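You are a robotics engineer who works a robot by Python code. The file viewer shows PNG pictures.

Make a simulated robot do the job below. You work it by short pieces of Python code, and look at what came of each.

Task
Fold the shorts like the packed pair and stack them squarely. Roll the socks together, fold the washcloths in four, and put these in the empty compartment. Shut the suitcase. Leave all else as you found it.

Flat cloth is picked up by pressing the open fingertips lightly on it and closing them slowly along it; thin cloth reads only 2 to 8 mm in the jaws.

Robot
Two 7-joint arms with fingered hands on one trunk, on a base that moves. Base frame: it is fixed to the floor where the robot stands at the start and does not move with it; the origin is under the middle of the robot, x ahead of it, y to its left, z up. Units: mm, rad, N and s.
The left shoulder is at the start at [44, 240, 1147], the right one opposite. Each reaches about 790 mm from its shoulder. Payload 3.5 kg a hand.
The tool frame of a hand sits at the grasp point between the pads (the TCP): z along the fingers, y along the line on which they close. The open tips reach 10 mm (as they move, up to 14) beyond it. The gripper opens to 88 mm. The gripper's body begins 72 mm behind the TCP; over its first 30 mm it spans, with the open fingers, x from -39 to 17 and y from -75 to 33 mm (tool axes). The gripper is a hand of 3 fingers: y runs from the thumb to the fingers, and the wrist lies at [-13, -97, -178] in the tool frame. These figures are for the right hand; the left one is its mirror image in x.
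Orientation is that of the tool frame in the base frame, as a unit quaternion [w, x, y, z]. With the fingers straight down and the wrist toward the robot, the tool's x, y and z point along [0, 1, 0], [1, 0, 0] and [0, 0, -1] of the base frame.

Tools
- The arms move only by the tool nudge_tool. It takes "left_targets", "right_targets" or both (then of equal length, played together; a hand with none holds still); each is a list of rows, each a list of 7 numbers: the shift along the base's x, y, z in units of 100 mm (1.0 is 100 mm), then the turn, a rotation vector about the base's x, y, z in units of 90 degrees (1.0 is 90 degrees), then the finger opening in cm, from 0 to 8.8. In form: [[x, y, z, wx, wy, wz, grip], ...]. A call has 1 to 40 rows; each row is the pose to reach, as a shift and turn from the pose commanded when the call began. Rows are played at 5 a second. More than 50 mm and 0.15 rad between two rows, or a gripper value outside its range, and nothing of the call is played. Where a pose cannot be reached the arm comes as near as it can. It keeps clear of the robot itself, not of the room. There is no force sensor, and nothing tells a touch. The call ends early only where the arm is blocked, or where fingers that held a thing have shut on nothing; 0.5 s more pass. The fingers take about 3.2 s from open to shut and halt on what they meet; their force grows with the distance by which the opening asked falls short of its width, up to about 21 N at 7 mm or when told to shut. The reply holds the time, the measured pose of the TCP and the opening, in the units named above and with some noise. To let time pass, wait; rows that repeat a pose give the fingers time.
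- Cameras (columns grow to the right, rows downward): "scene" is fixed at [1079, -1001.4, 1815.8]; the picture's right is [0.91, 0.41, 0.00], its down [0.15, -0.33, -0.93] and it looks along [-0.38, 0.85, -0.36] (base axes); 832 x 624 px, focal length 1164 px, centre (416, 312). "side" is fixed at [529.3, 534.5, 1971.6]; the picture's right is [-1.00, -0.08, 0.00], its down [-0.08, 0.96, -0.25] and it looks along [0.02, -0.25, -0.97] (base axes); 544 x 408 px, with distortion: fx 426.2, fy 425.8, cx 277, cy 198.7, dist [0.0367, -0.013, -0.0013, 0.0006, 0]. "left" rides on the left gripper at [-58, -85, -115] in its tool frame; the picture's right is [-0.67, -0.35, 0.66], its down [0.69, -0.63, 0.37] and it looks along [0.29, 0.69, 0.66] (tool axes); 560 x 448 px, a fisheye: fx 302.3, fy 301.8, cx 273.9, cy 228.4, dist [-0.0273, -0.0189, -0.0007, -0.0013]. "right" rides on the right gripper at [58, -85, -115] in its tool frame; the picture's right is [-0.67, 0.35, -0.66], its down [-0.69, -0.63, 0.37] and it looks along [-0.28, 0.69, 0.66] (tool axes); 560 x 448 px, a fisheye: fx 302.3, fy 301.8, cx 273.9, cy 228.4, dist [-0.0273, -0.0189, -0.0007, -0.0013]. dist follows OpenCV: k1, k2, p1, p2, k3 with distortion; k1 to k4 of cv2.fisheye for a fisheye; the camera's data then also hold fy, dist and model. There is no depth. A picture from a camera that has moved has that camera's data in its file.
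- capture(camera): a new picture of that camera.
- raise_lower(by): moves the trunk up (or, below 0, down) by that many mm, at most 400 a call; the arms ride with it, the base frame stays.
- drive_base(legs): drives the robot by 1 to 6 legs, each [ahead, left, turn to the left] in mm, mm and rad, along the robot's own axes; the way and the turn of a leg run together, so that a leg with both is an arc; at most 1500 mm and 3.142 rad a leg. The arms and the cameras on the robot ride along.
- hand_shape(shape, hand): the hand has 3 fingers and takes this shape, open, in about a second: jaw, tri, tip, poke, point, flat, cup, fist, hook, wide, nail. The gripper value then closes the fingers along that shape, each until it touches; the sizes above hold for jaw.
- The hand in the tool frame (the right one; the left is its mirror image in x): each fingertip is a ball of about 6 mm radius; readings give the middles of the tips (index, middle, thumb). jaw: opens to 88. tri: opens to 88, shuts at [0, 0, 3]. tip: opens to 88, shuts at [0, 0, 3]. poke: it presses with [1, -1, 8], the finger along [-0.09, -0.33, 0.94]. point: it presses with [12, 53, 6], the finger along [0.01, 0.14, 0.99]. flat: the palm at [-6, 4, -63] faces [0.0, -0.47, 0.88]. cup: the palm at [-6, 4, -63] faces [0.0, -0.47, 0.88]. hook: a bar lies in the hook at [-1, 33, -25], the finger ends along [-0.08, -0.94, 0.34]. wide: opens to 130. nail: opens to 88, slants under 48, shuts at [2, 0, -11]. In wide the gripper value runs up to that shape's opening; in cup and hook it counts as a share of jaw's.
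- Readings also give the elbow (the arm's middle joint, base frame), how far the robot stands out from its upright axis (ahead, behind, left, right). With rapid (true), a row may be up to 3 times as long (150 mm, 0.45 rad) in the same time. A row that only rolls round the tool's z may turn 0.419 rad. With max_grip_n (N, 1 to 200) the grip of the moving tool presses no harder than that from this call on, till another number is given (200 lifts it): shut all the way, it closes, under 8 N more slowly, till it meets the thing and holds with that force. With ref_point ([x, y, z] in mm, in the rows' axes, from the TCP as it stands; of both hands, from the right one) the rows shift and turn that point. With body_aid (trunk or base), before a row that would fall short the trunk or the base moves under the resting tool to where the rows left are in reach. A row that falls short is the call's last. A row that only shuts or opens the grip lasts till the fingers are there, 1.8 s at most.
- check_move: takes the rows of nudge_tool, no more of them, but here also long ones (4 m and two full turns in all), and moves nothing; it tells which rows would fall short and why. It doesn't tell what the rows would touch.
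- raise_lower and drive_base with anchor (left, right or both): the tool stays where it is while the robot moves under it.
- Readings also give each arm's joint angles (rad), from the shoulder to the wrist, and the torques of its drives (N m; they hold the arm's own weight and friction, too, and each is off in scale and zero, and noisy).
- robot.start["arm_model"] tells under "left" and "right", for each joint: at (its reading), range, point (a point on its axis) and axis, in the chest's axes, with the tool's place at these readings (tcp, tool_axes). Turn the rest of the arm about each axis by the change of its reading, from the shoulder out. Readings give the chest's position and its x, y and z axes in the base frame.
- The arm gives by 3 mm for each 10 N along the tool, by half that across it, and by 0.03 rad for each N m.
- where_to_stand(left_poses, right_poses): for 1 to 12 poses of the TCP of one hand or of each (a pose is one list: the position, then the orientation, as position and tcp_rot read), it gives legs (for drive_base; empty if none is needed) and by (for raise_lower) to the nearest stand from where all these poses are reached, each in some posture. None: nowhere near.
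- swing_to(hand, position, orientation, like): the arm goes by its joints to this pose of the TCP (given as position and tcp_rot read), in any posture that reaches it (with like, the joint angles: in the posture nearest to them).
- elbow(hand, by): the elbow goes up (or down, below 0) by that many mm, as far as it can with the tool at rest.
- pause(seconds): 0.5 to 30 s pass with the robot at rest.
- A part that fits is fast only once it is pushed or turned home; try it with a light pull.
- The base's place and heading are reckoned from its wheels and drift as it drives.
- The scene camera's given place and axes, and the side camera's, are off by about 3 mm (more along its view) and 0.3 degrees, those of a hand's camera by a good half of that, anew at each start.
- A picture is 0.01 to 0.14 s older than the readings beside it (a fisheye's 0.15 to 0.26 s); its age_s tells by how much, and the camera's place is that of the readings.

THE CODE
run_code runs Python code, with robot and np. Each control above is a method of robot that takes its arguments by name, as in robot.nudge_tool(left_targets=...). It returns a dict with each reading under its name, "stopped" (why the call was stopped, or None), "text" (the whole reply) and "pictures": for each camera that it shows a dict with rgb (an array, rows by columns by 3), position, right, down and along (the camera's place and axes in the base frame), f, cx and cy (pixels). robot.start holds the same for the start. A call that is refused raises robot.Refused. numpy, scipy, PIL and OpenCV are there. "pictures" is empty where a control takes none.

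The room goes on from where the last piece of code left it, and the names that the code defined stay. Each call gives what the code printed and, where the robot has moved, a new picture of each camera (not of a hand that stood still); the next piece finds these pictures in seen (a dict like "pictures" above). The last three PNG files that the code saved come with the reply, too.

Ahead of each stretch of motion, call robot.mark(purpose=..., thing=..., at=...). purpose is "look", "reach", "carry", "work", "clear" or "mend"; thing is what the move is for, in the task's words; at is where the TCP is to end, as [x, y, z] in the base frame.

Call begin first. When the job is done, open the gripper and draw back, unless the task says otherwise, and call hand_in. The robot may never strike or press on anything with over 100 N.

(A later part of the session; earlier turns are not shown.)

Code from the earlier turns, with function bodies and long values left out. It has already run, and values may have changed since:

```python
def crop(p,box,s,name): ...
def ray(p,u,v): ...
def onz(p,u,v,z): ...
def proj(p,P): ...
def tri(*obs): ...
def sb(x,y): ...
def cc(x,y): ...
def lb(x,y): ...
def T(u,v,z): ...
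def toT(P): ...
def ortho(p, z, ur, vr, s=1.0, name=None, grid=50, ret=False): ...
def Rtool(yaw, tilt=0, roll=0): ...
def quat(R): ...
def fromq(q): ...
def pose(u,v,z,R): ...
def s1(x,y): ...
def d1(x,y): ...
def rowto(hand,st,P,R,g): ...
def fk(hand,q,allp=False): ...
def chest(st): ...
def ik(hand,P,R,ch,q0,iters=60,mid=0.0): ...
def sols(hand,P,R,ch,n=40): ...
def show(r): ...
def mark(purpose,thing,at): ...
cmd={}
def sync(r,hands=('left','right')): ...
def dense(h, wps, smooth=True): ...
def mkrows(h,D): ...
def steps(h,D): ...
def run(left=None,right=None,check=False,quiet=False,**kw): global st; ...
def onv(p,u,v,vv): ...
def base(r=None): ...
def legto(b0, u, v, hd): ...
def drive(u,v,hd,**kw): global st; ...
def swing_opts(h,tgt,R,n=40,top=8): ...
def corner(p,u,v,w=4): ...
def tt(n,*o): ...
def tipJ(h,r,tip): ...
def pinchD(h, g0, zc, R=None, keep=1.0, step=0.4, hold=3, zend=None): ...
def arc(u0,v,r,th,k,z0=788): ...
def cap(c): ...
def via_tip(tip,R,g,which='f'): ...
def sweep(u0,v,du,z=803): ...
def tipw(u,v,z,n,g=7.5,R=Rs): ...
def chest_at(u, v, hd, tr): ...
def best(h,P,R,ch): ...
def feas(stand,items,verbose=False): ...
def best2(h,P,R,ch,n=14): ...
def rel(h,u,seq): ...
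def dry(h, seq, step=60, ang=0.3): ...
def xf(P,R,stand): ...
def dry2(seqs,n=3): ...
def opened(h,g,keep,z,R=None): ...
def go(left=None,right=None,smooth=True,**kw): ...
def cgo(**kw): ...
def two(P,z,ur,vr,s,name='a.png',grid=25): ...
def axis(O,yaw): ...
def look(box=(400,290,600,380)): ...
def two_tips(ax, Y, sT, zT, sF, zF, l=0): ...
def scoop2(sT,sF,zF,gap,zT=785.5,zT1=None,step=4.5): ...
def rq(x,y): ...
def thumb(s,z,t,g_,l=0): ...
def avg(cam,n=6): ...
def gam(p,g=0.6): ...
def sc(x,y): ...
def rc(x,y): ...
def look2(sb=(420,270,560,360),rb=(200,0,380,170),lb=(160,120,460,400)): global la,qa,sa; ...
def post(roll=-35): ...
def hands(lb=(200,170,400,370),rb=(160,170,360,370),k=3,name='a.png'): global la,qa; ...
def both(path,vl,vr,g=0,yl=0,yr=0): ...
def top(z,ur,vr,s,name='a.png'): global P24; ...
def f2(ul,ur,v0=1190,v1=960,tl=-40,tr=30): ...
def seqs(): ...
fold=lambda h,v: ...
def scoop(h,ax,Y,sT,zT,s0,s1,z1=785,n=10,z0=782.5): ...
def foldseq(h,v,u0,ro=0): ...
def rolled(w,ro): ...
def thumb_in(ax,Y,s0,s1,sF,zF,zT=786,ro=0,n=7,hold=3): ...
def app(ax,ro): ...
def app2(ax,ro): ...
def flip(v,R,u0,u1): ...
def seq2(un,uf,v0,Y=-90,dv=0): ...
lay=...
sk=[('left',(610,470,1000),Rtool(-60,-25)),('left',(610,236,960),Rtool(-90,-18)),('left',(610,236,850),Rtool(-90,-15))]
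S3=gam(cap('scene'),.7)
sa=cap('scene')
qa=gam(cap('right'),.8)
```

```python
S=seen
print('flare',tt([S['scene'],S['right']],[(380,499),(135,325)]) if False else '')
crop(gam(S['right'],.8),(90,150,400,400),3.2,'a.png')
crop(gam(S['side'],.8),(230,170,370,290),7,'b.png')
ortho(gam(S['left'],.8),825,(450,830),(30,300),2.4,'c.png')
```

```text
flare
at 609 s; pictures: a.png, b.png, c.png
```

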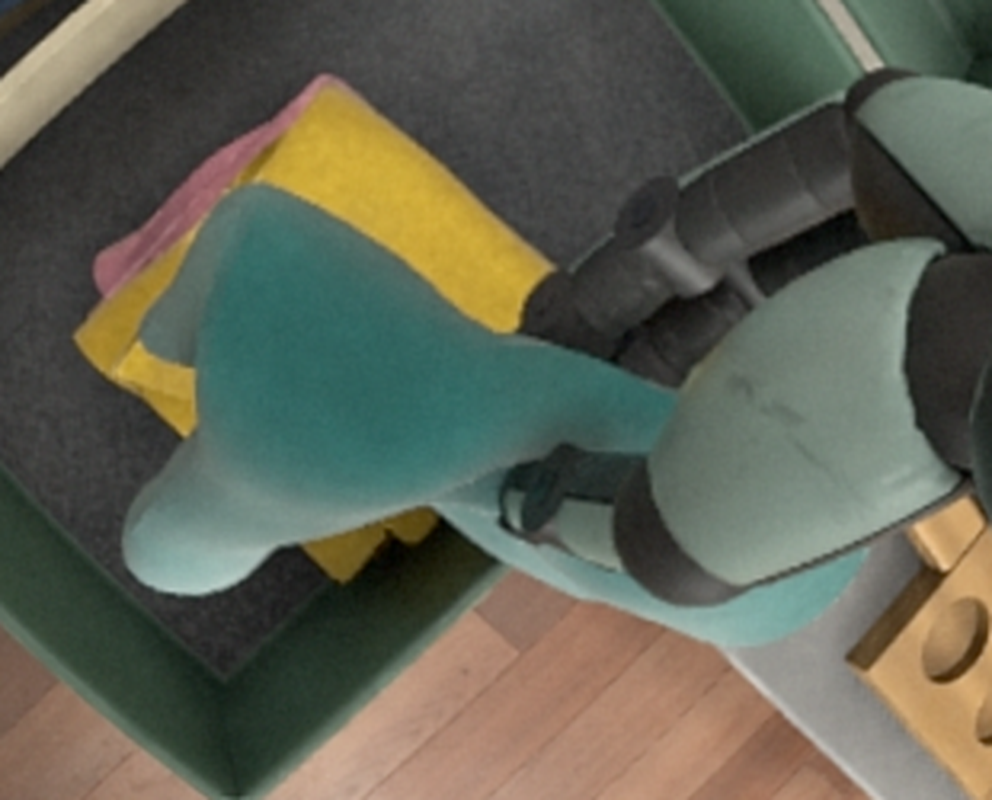

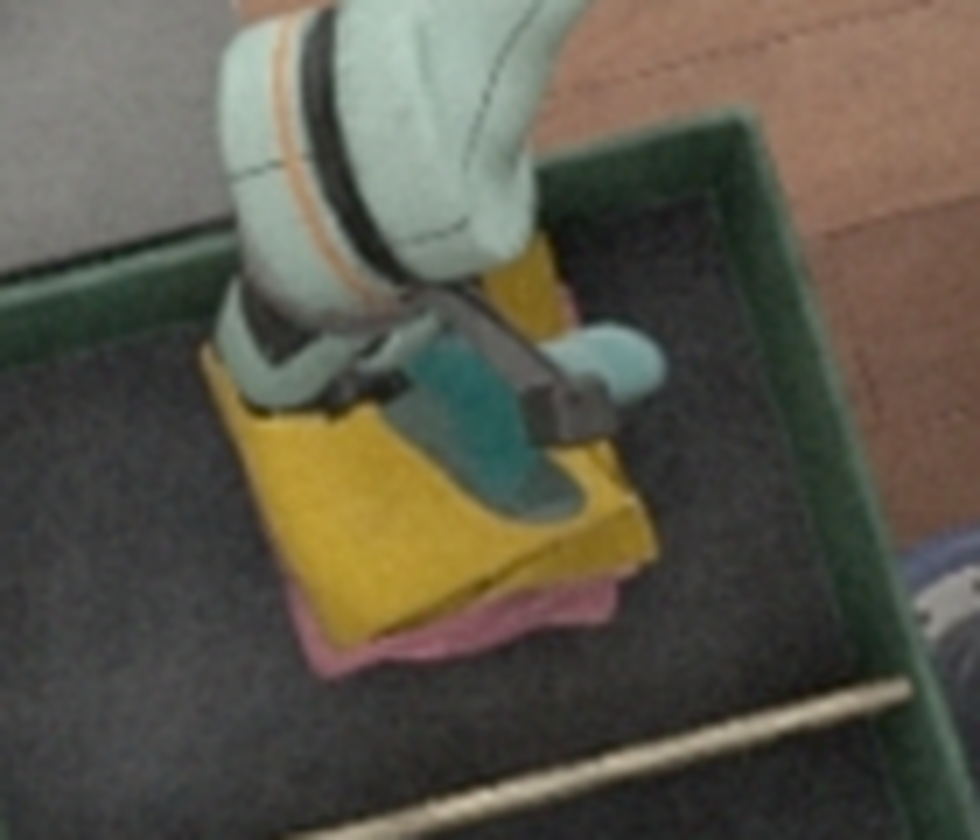

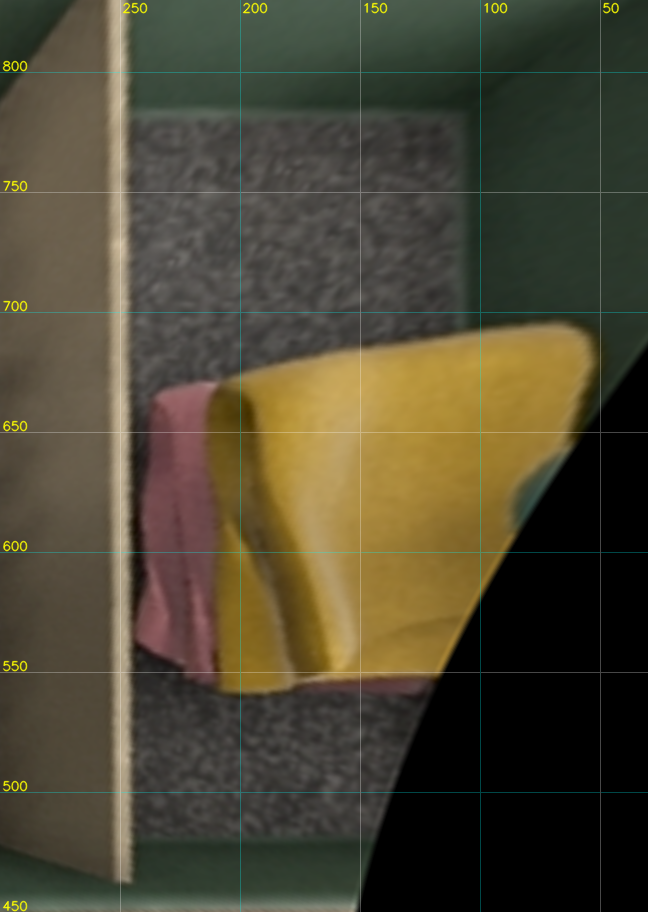

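```python
def onv(p,x,y,v):
    o,d=ray(p,x,y);o=toT(o);d=toT(d);return (o+d*(v-o[1])/d[1]).round(1)
sc=S['scene']
print('TCP in scene',proj(sc,T(626,140,1030)), 'thumb tip px ~ (431,467)')
for n,(x,y) in dict(front=(422.7,563.3),rear=(441.7,562.7),flare=(380,499),rightend=(469,490),leftend=(427,435),thumb=(431,466)).items():
    print(n,[onv(sc,x,y,v) for v in (80,110,140,200)])
for z in (880,900,930,960,990,1020):
    print(z,'BL',toT(onz(S['right'],137,255,z)).round(),toT(onz(S['side'],311.4,241.4,z)).round(),'flare',toT(onz(S['right'],137,326,z)).round(),toT(onz(S['side'],323,222,z)).round(),'Lend',toT(onz(S['right'],168,209,z)).round())
```

```text
TCP in scene [458.839 461.596] thumb tip px ~ (431,467)
front [array([579.9,  80. , 900.1]), array([577.7, 110. , 880.3]), array([575.6, 140. , 860.5]), array([571.4, 200. , 820.9])]
rear [array([606.4,  80. , 902.5]), array([604.9, 110. , 882.7]), array([603.3, 140. , 863. ]), array([600.2, 200. , 823.4])]
flare [array([ 521. ,   80. , 1000.2]), array([517.6, 110. , 982.6]), array([514.2, 140. , 964.9]), array([507.4, 200. , 929.6])]
rightend [array([ 642.6,   80. , 1019.7]), array([ 641.8,  110. , 1002.5]), array([641. , 140. , 985.3]), array([639.5, 200. , 950.8])]
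leftend [array([ 585.2,   80. , 1100.8]), array([ 583.2,  110. , 1085.4]), array([ 581.2,  140. , 1069.9]), array([ 577.1,  200. , 1039. ])]
thumb [array([ 590.8,   80. , 1054.3]), array([ 588.9,  110. , 1037.8]), array([ 587. ,  140. , 1021.3]), array([583.2, 200. , 988.4])]
880 BL [571. 186. 880.] [549. 182. 880.] flare [520. 136. 880.] [506. 140. 880.] Lend [623. 198. 880.]
900 BL [574. 187. 900.] [551. 184. 900.] flare [526. 140. 900.] [509. 144. 900.] Lend [623. 198. 900.]
930 BL [578. 188. 930.] [555. 188. 930.] flare [536. 146. 930.] [513. 149. 930.] Lend [621. 198. 930.]
960 BL [582. 189. 960.] [558. 192. 960.] flare [545. 152. 960.] [518. 154. 960.] Lend [620. 198. 960.]
990 BL [586. 190. 990.] [562. 196. 990.] flare [554. 158. 990.] [523. 159. 990.] Lend [618. 197. 990.]
1020 BL [ 590.  191. 1020.] [ 565.  200. 1020.] flare [ 563.  164. 1020.] [ 528.  164. 1020.] Lend [ 617.  197. 1020.]
at 609 s; pictures: none, as the robot has not moved
```

```python
g=cmd['right'][2];print(g)
mark('carry','folded washcloth',(654,136,848))
Y=-12
ok=cgo(right=[((582,136,990),Rtool(Y,-35),g,5),((573,133,950),Rtool(Y,-36),g,3),((601,133,929),Rtool(Y,-36),g,2),((625,134,906),Rtool(Y,-35),g,2),((643,135,880),Rtool(Y,-34),g,2),((654,136,848),Rtool(Y,-33),g,3)])
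print(ok)
sa=cap('scene');la=gam(cap('left'),.8);qa=gam(cap('right'),.8)
crop(gam(sa,.8),(280,370,600,624),3.4,'b.png')
ortho(la,840,(450,830),(30,300),2.4,'a.png')
```

```text
0.0
right 17 rows; max step [20.09   0.061]
every row is in reach
left: T[ 601.9  494.1 1004.8] y[ 0.51 -0.75 -0.42] z[-0.24  0.35 -0.91] open 8.6 el[ 485.  775. 1218.] q[ 2.19  1.23 -1.53  2.04  2.43 -1.54  0.73]
    tips [[-8.1, 11.2, 3.0], [7.2, 9.3, 2.2], [-3.9, -7.1, 0.6]] tq [11.13, 0.67, 6.35, -3.66, -0.04, 0.09, 0.05]
right: T[653.7 134.6 848.6] y[ 0.82 -0.17 -0.55] z[-0.53  0.11 -0.84] open 4.3 el[ 475.  -78. 1147.] q[ 1.86  1.29 -1.73  1.89  2.08 -1.4   1.55]
    tips [[8.2, 5.1, 3.7], [-8.2, 10.1, 3.2], [-6.3, -8.9, 0.6]] tq [14.64, 2.57, 6.37, -1.51, -0.01, 0.19, -0.03]
base [170. 372.] hd -0.6 chest [ 217.  369. 1066.] bow 14.3 travel [-149.0, 305.0] t 613.6
right joints allow a turn about the tool's z of: [1.396, -1.745]
True
at 614 s; pictures: scene, right, side, b.png, a.png
```

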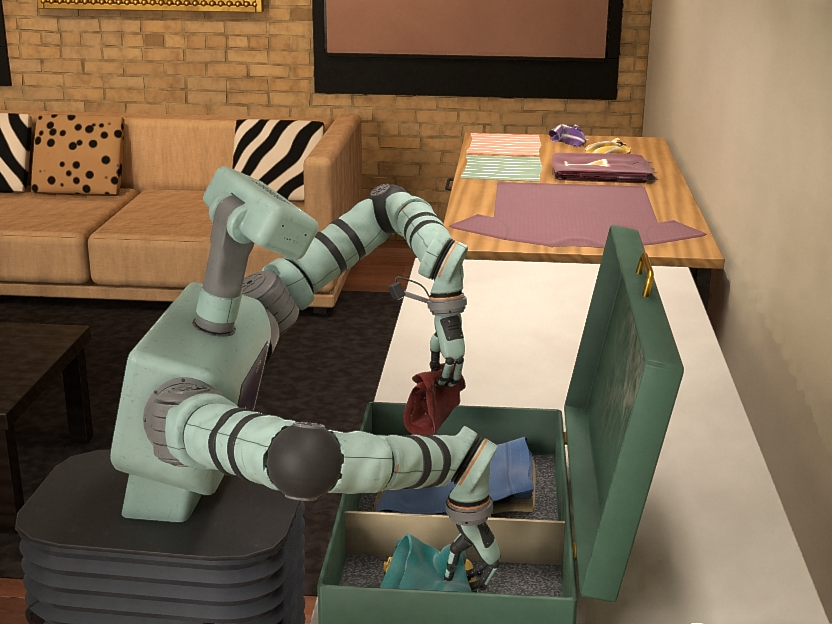

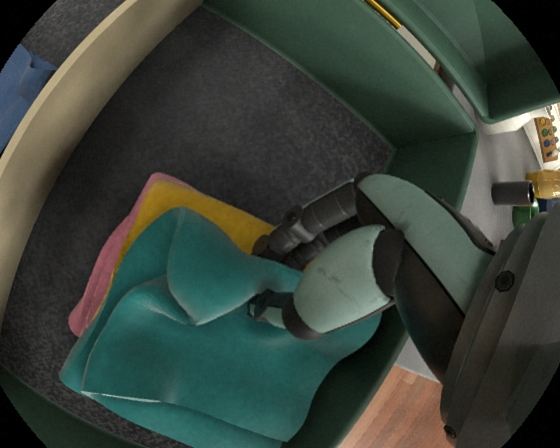

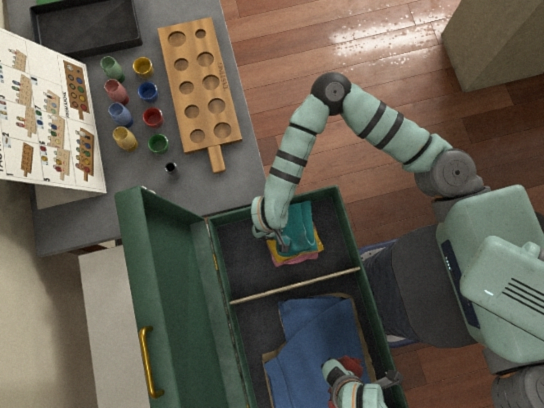

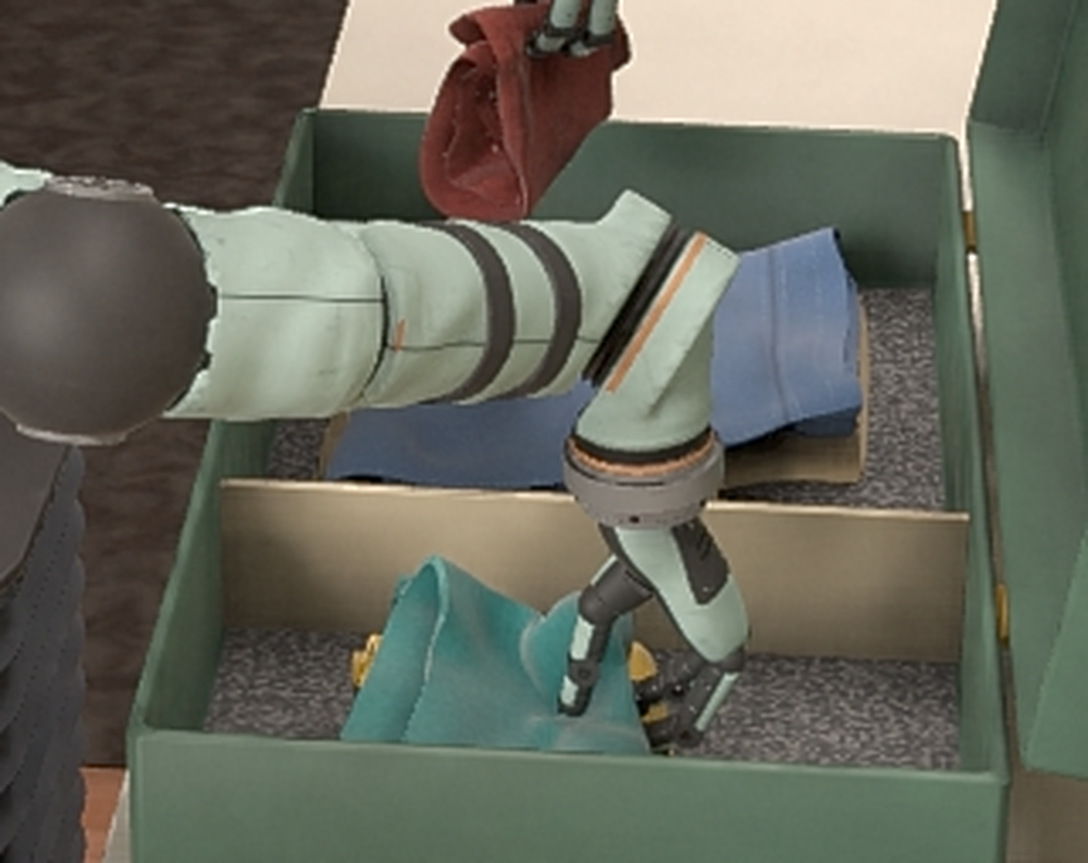

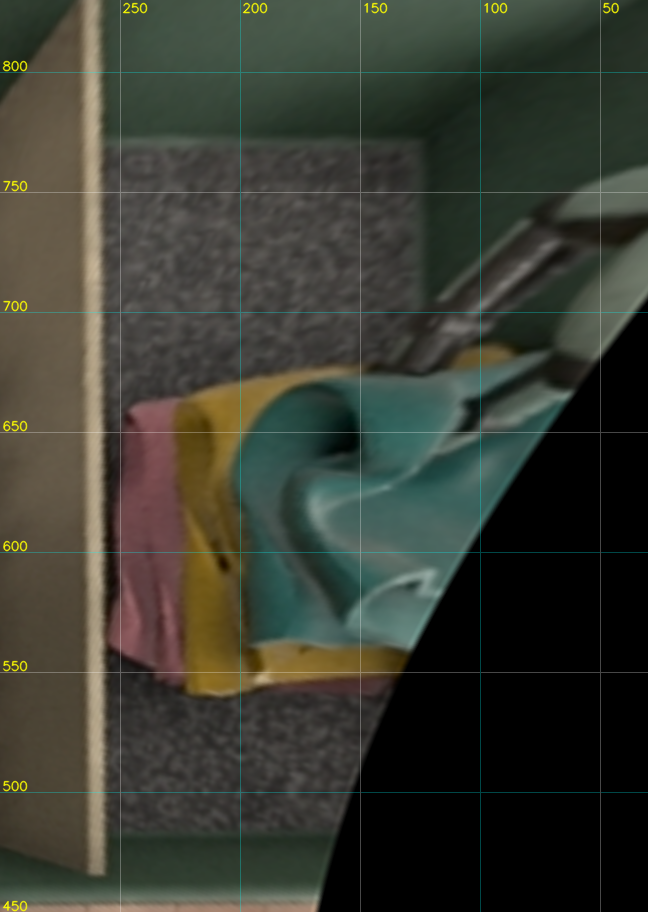

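```python
ortho(qa,840,(450,830),(30,300),2.4,'a.png')
crop(qa,(30,150,420,448),2.6,'b.png')
crop(gam(seen['side'],.8),(230,170,370,290),7,'c.png')
```

```text
at 614 s; pictures: a.png, b.png, c.png
```

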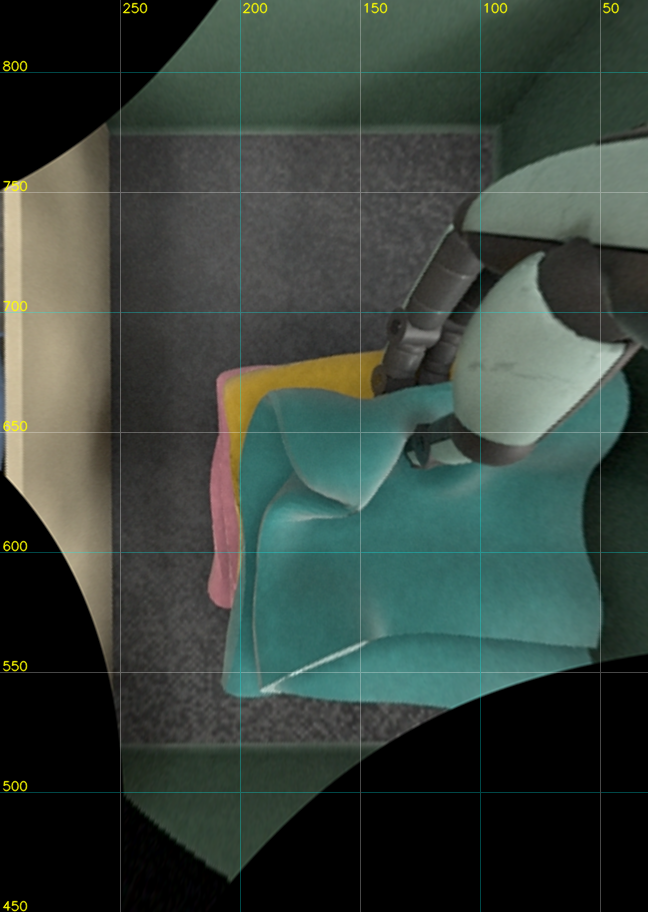

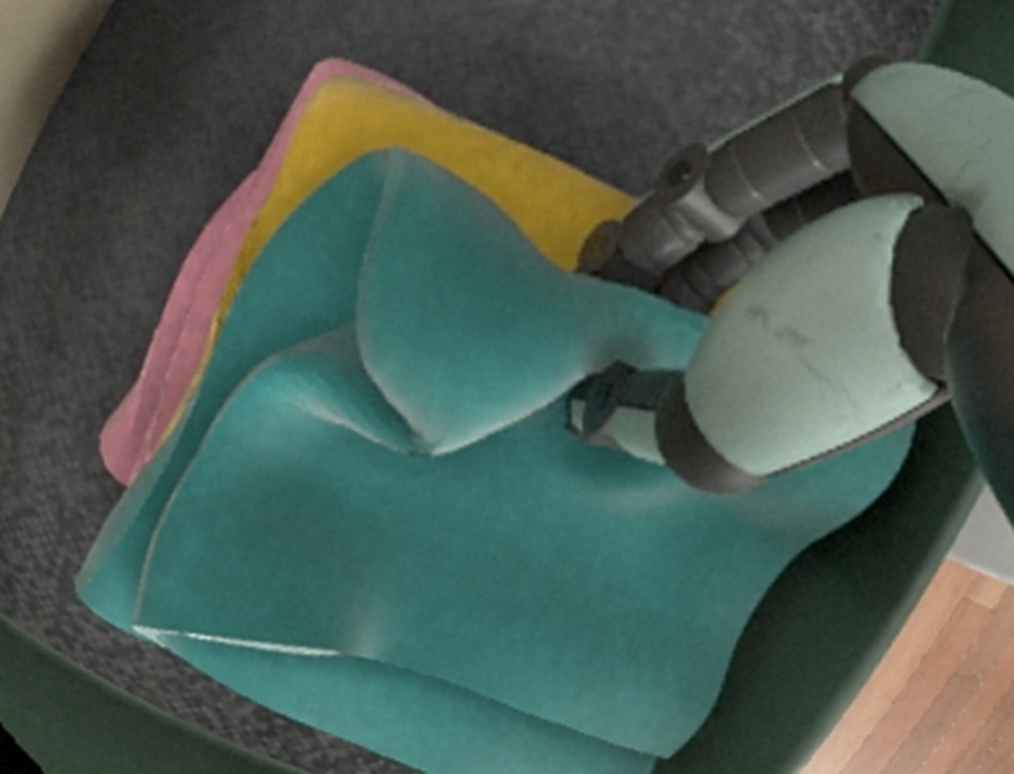

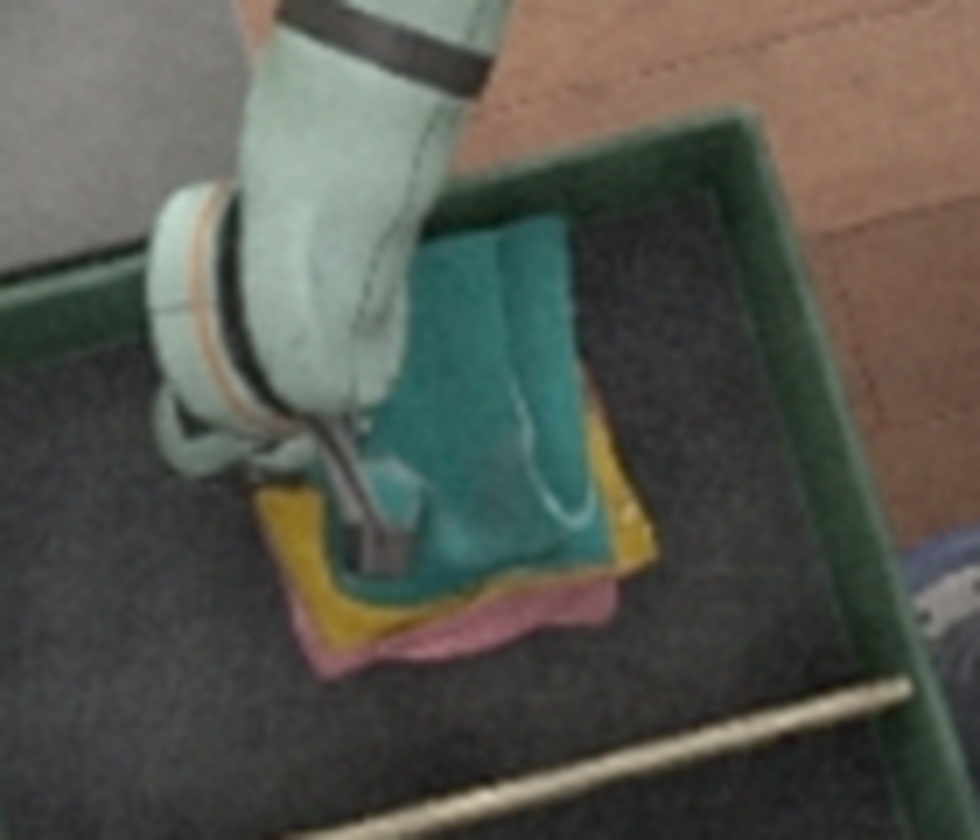

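```python
mark('clear','folded washcloth',(690,130,960))
ok=cgo(right=[((661,139,846),Rtool(Y,-33),1.0,3),((666,139,846),Rtool(Y,-33),2.0,3),((688,136,860),Rtool(Y+2,-20),3.6,4),((694,135,900),Rtool(Y+6,-14),3.6,3),((690,132,960),Rtool(0,-10),3.6,3)])
print(ok)
sa=cap('scene');la=gam(cap('left'),.8);qa=gam(cap('right'),.8)
crop(gam(sa,.8),(280,370,600,624),3.4,'b.png')
ortho(qa,845,(450,830),(30,300),2.4,'a.png')
crop(la,(200,0,420,130),5,'c.png')
```

```text
right 16 rows; max step [25.441  0.057]
every row is in reach
left: T[ 602.2  494.  1004.6] y[ 0.51 -0.75 -0.42] z[-0.24  0.35 -0.91] open 8.6 el[ 485.  775. 1219.] q[ 2.19  1.23 -1.54  2.04  2.43 -1.54  0.73]
    tips [[-8.1, 11.2, 3.0], [7.2, 9.3, 2.2], [-3.9, -7.1, 0.6]] tq [11.21, 0.76, 6.28, -3.49, -0.03, 0.05, 0.07]
right: T[689.9 130.9 959.8] y[ 0.98 -0.01 -0.17] z[-0.17 -0.   -0.98] open 35.8 el[ 434.  -97. 1185.] q[ 2.03  1.44 -1.62  2.04  1.87 -1.4   1.46]
    tips [[4.8, 23.7, 3.0], [-10.5, 24.1, 2.8], [-0.1, -25.1, 2.1]] tq [14.77, 0.73, 6.89, -2.34, -0.07, -0.01, 0.01]
base [170. 372.] hd -0.6 chest [ 216.  369. 1067.] bow 14.2 travel [-149.0, 305.0] t 617.3
right joints allow a turn about the tool's z of: [1.745, -1.571]
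True
at 617 s; pictures: scene, right, side, b.png, a.png, c.png
```

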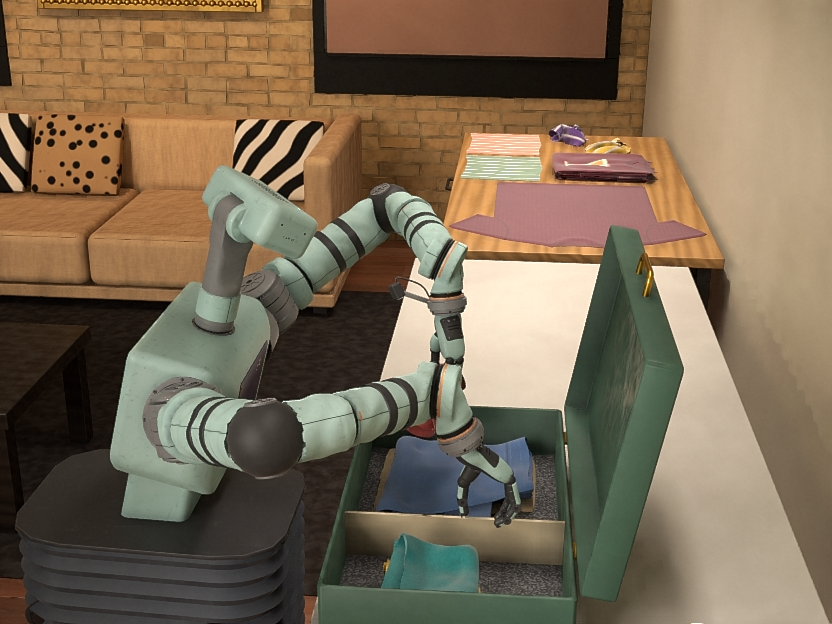

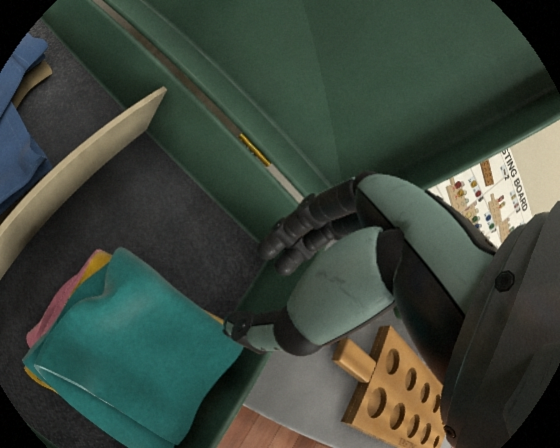

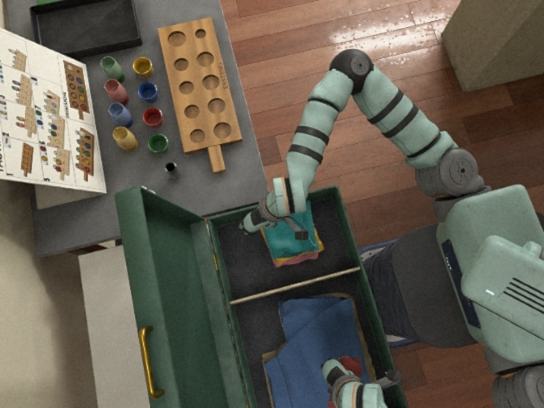

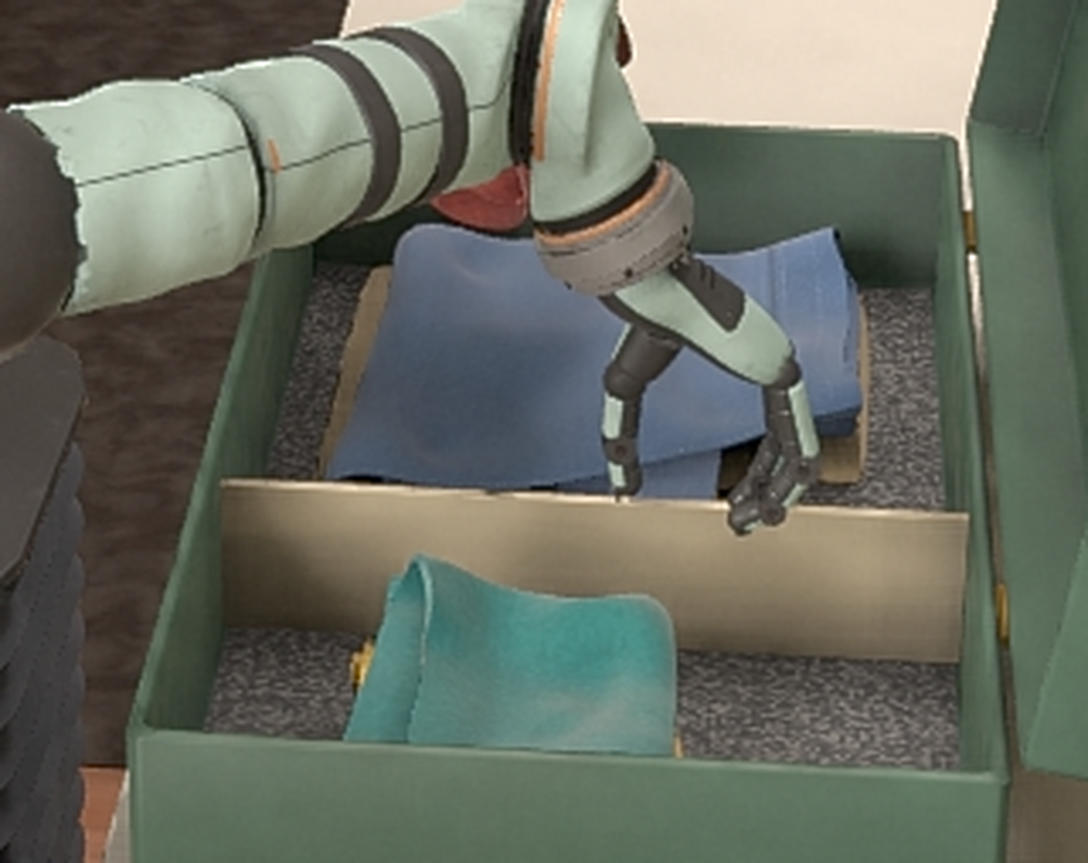

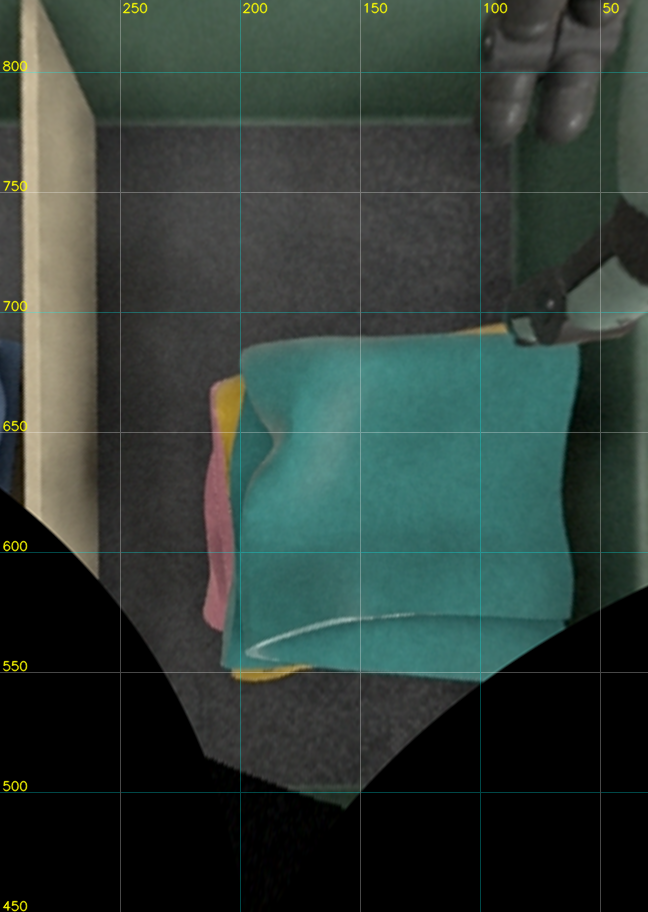

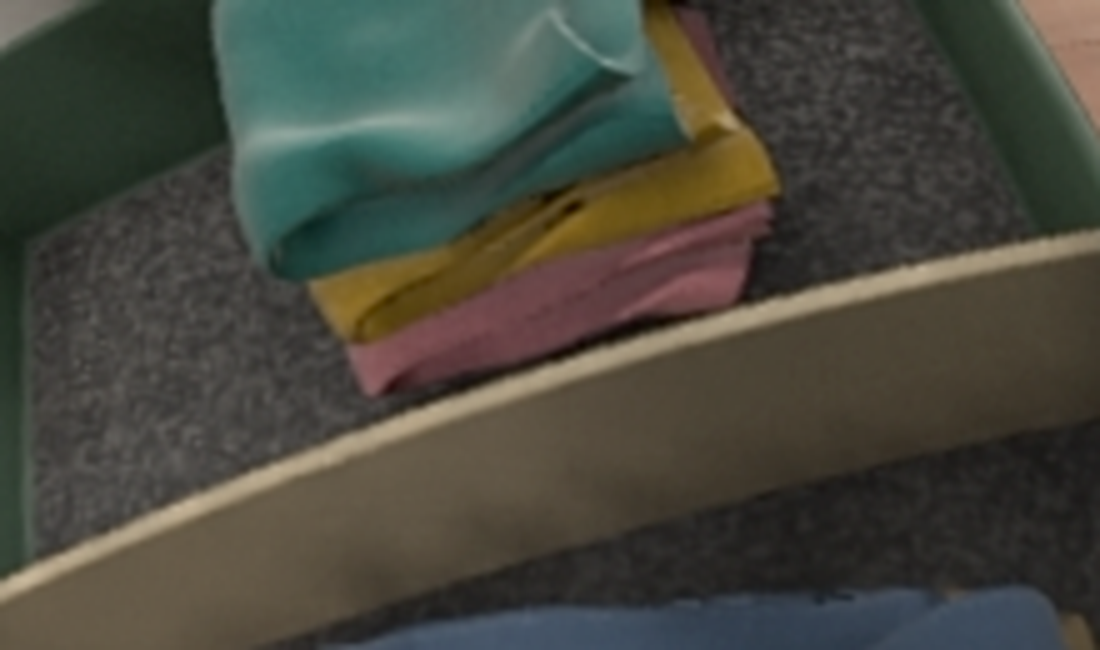

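```python
print({k:(np.round(v[0],1),v[2]) for k,v in cmd.items()})
g=cmd['left'][2]
mark('carry','rolled socks',(608,238,965))
ok=cgo(left=[((606,380,1000),Rtool(-72,-22),g,6),((608,238,968),Rtool(-90,-18),g,7)],
       right=[((670,60,1030),Rtool(0,-10),3.6,6),((650,10,1050),Rtool(10,-10),3.6,7)])
print(ok)
sa=cap('scene');la=gam(cap('left'),.8);qa=gam(cap('right'),.8)
crop(gam(sa,.8),(280,370,600,624),3.4,'b.png')
ortho(la,900,(450,830),(100,380),2.4,'a.png')
ortho(qa,900,(450,830),(100,380),2.4,'c.png')
```

```text
{'left': (array([ 602.1,  495.4, 1004.6]), 0.0), 'right': (array([690., 132., 960.]), 3.6)}
left 13 rows; max step [27.639  0.048]
right 13 rows; max step [23.247  0.025]
every row is in reach
left: T[608.3 235.8 968.1] y[ 0.   -0.95 -0.31] z[ 0.    0.31 -0.95] open 8.6 el[ 566.  558. 1167.] q[ 2.09  0.42 -1.35  1.46  2.3  -1.45  0.33]
    tips [[-2.9, 10.9, 3.2], [7.2, 9.3, 2.2], [-4.3, -6.0, 0.7]] tq [15.0, 3.91, 7.27, -2.22, 0.03, 0.09, 0.02]
right: T[ 649.8    7.7 1049.5] y[ 0.97  0.17 -0.17] z[-0.17 -0.03 -0.99] open 35.8 el[ 333. -141. 1182.] q[ 2.09  1.8  -1.5   1.92  2.25 -1.56  0.86]
    tips [[4.8, 23.7, 3.0], [-10.5, 24.1, 2.8], [-0.1, -25.1, 2.1]] tq [9.43, -1.51, 6.76, -2.4, -0.06, 0.27, -0.05]
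base [170. 372.] hd -0.6 chest [ 216.  368. 1067.] bow 14.2 travel [-149.0, 305.0] t 620.3
left joints allow a turn about the tool's z of: [0.873, -1.396]
right joints allow a turn about the tool's z of: [1.92, -0.873]
True
at 622 s; pictures: scene, right, left, side, b.png, a.png, c.png
```

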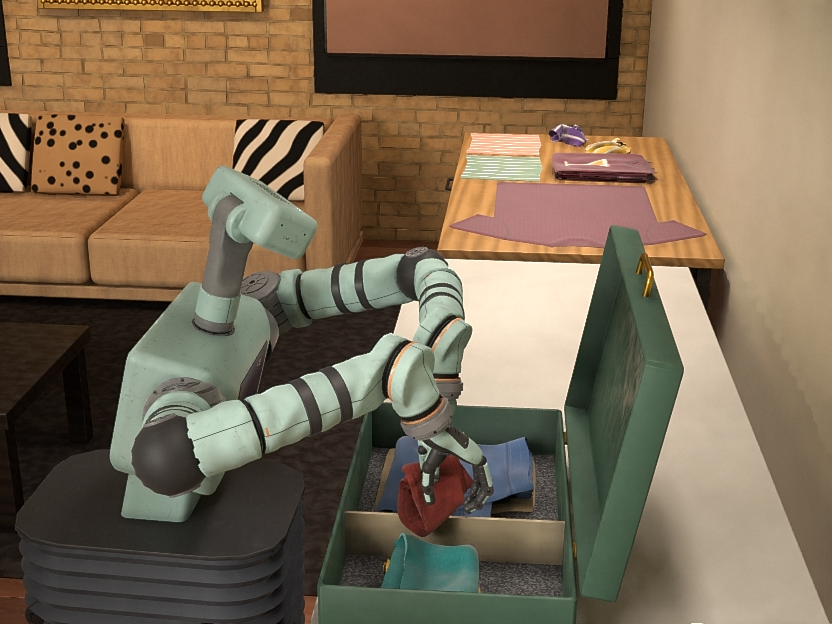

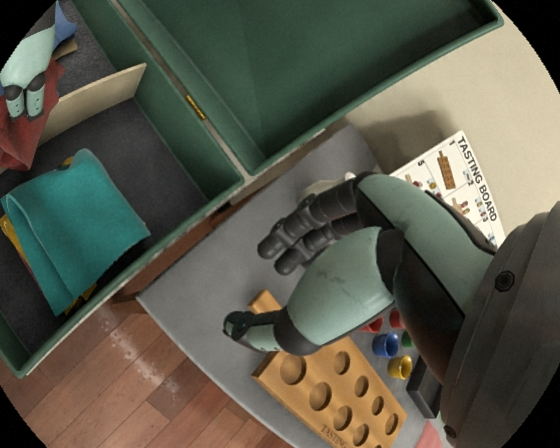

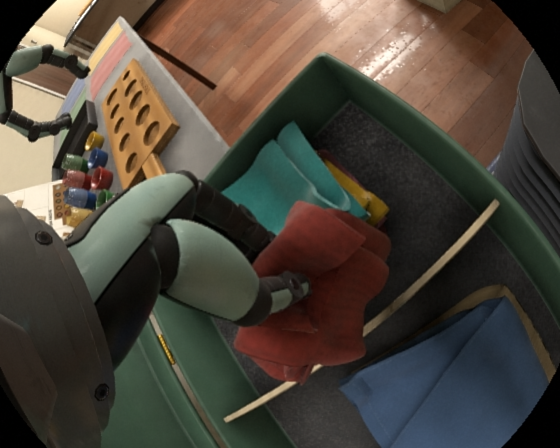

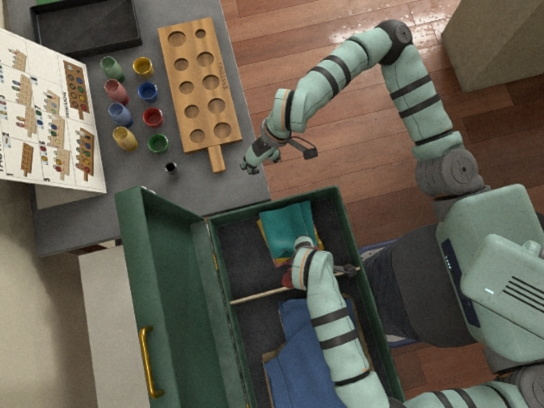

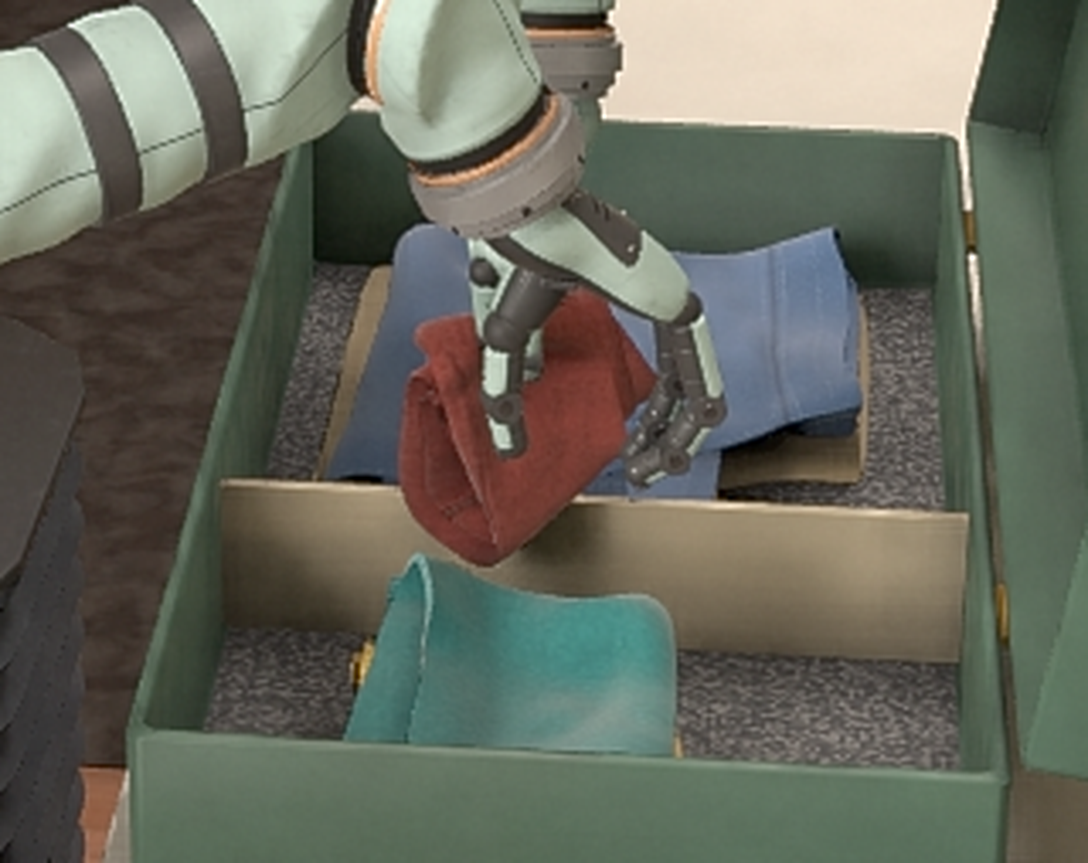

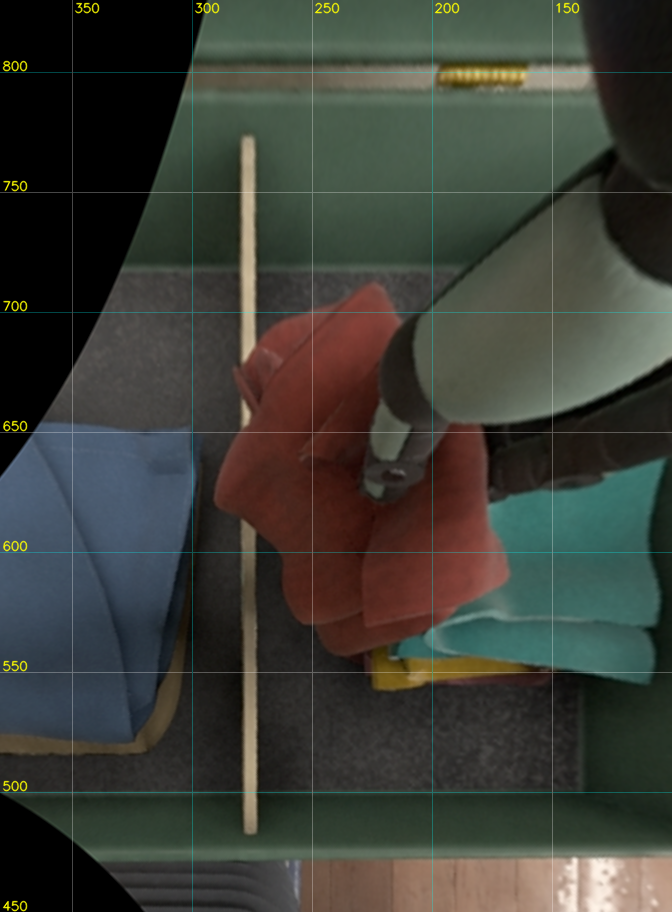

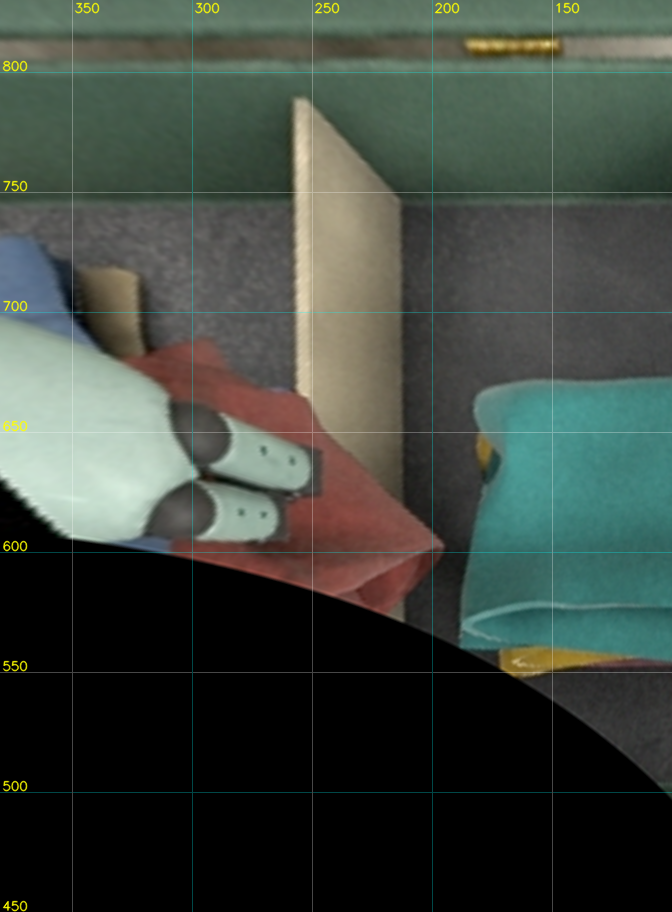

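```python
print('Lcam',toT(la['position']).round(),'Rcam',toT(qa['position']).round())
print('TCP in scene',proj(sa,T(608-24,236,968)))
for n,(x,y) in dict(low=(424.1,536.2),nearL=(398,505),nearTop=(402,481),cuffcorner=(402.5,466),farTop=(452,455),farR=(473,482)).items():
    print(n,[onv(sa,x,y,v)+[24,0,0] for v in (200,230,260,290)])
for z in (880,900,920): print(toT(onz(qa,31,169,z)).round())
crop(la,(220,180,410,400),4.5,'a.png')
crop(qa,(0,30,130,190),6,'b.png')
crop(gam(seen['side'],.8),(260,220,370,310),9,'c.png')
```

```text
Lcam [ 549.  281. 1104.] Rcam [ 577.   53. 1178.]
TCP in scene [433.084 466.452]
low [array([597.4, 200. , 868.7]), array([595.3, 230. , 849.8]), array([593.2, 260. , 831. ]), array([591.1, 290. , 812.1])]
nearL [array([558.3, 200. , 920.6]), array([555.4, 230. , 902.8]), array([552.5, 260. , 885. ]), array([549.7, 290. , 867.2])]
nearTop [array([564.4, 200. , 961.5]), array([561.7, 230. , 944.5]), array([558.9, 260. , 927.5]), array([556.2, 290. , 910.5])]
cuffcorner [array([565.3, 200. , 986.6]), array([562.5, 230. , 970.1]), array([559.8, 260. , 953.6]), array([557.1, 290. , 937.1])]
farTop [array([ 637.8,  200. , 1007.8]), array([636.5, 230. , 991.7]), array([635.2, 260. , 975.6]), array([633.9, 290. , 959.6])]
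farR [array([669.1, 200. , 964.5]), array([668.5, 230. , 947.5]), array([667.8, 260. , 930.6]), array([667.2, 290. , 913.6])]
[607. 204. 880.]
[605. 194. 900.]
[603. 184. 920.]
at 622 s; pictures: a.png, b.png, c.png
```

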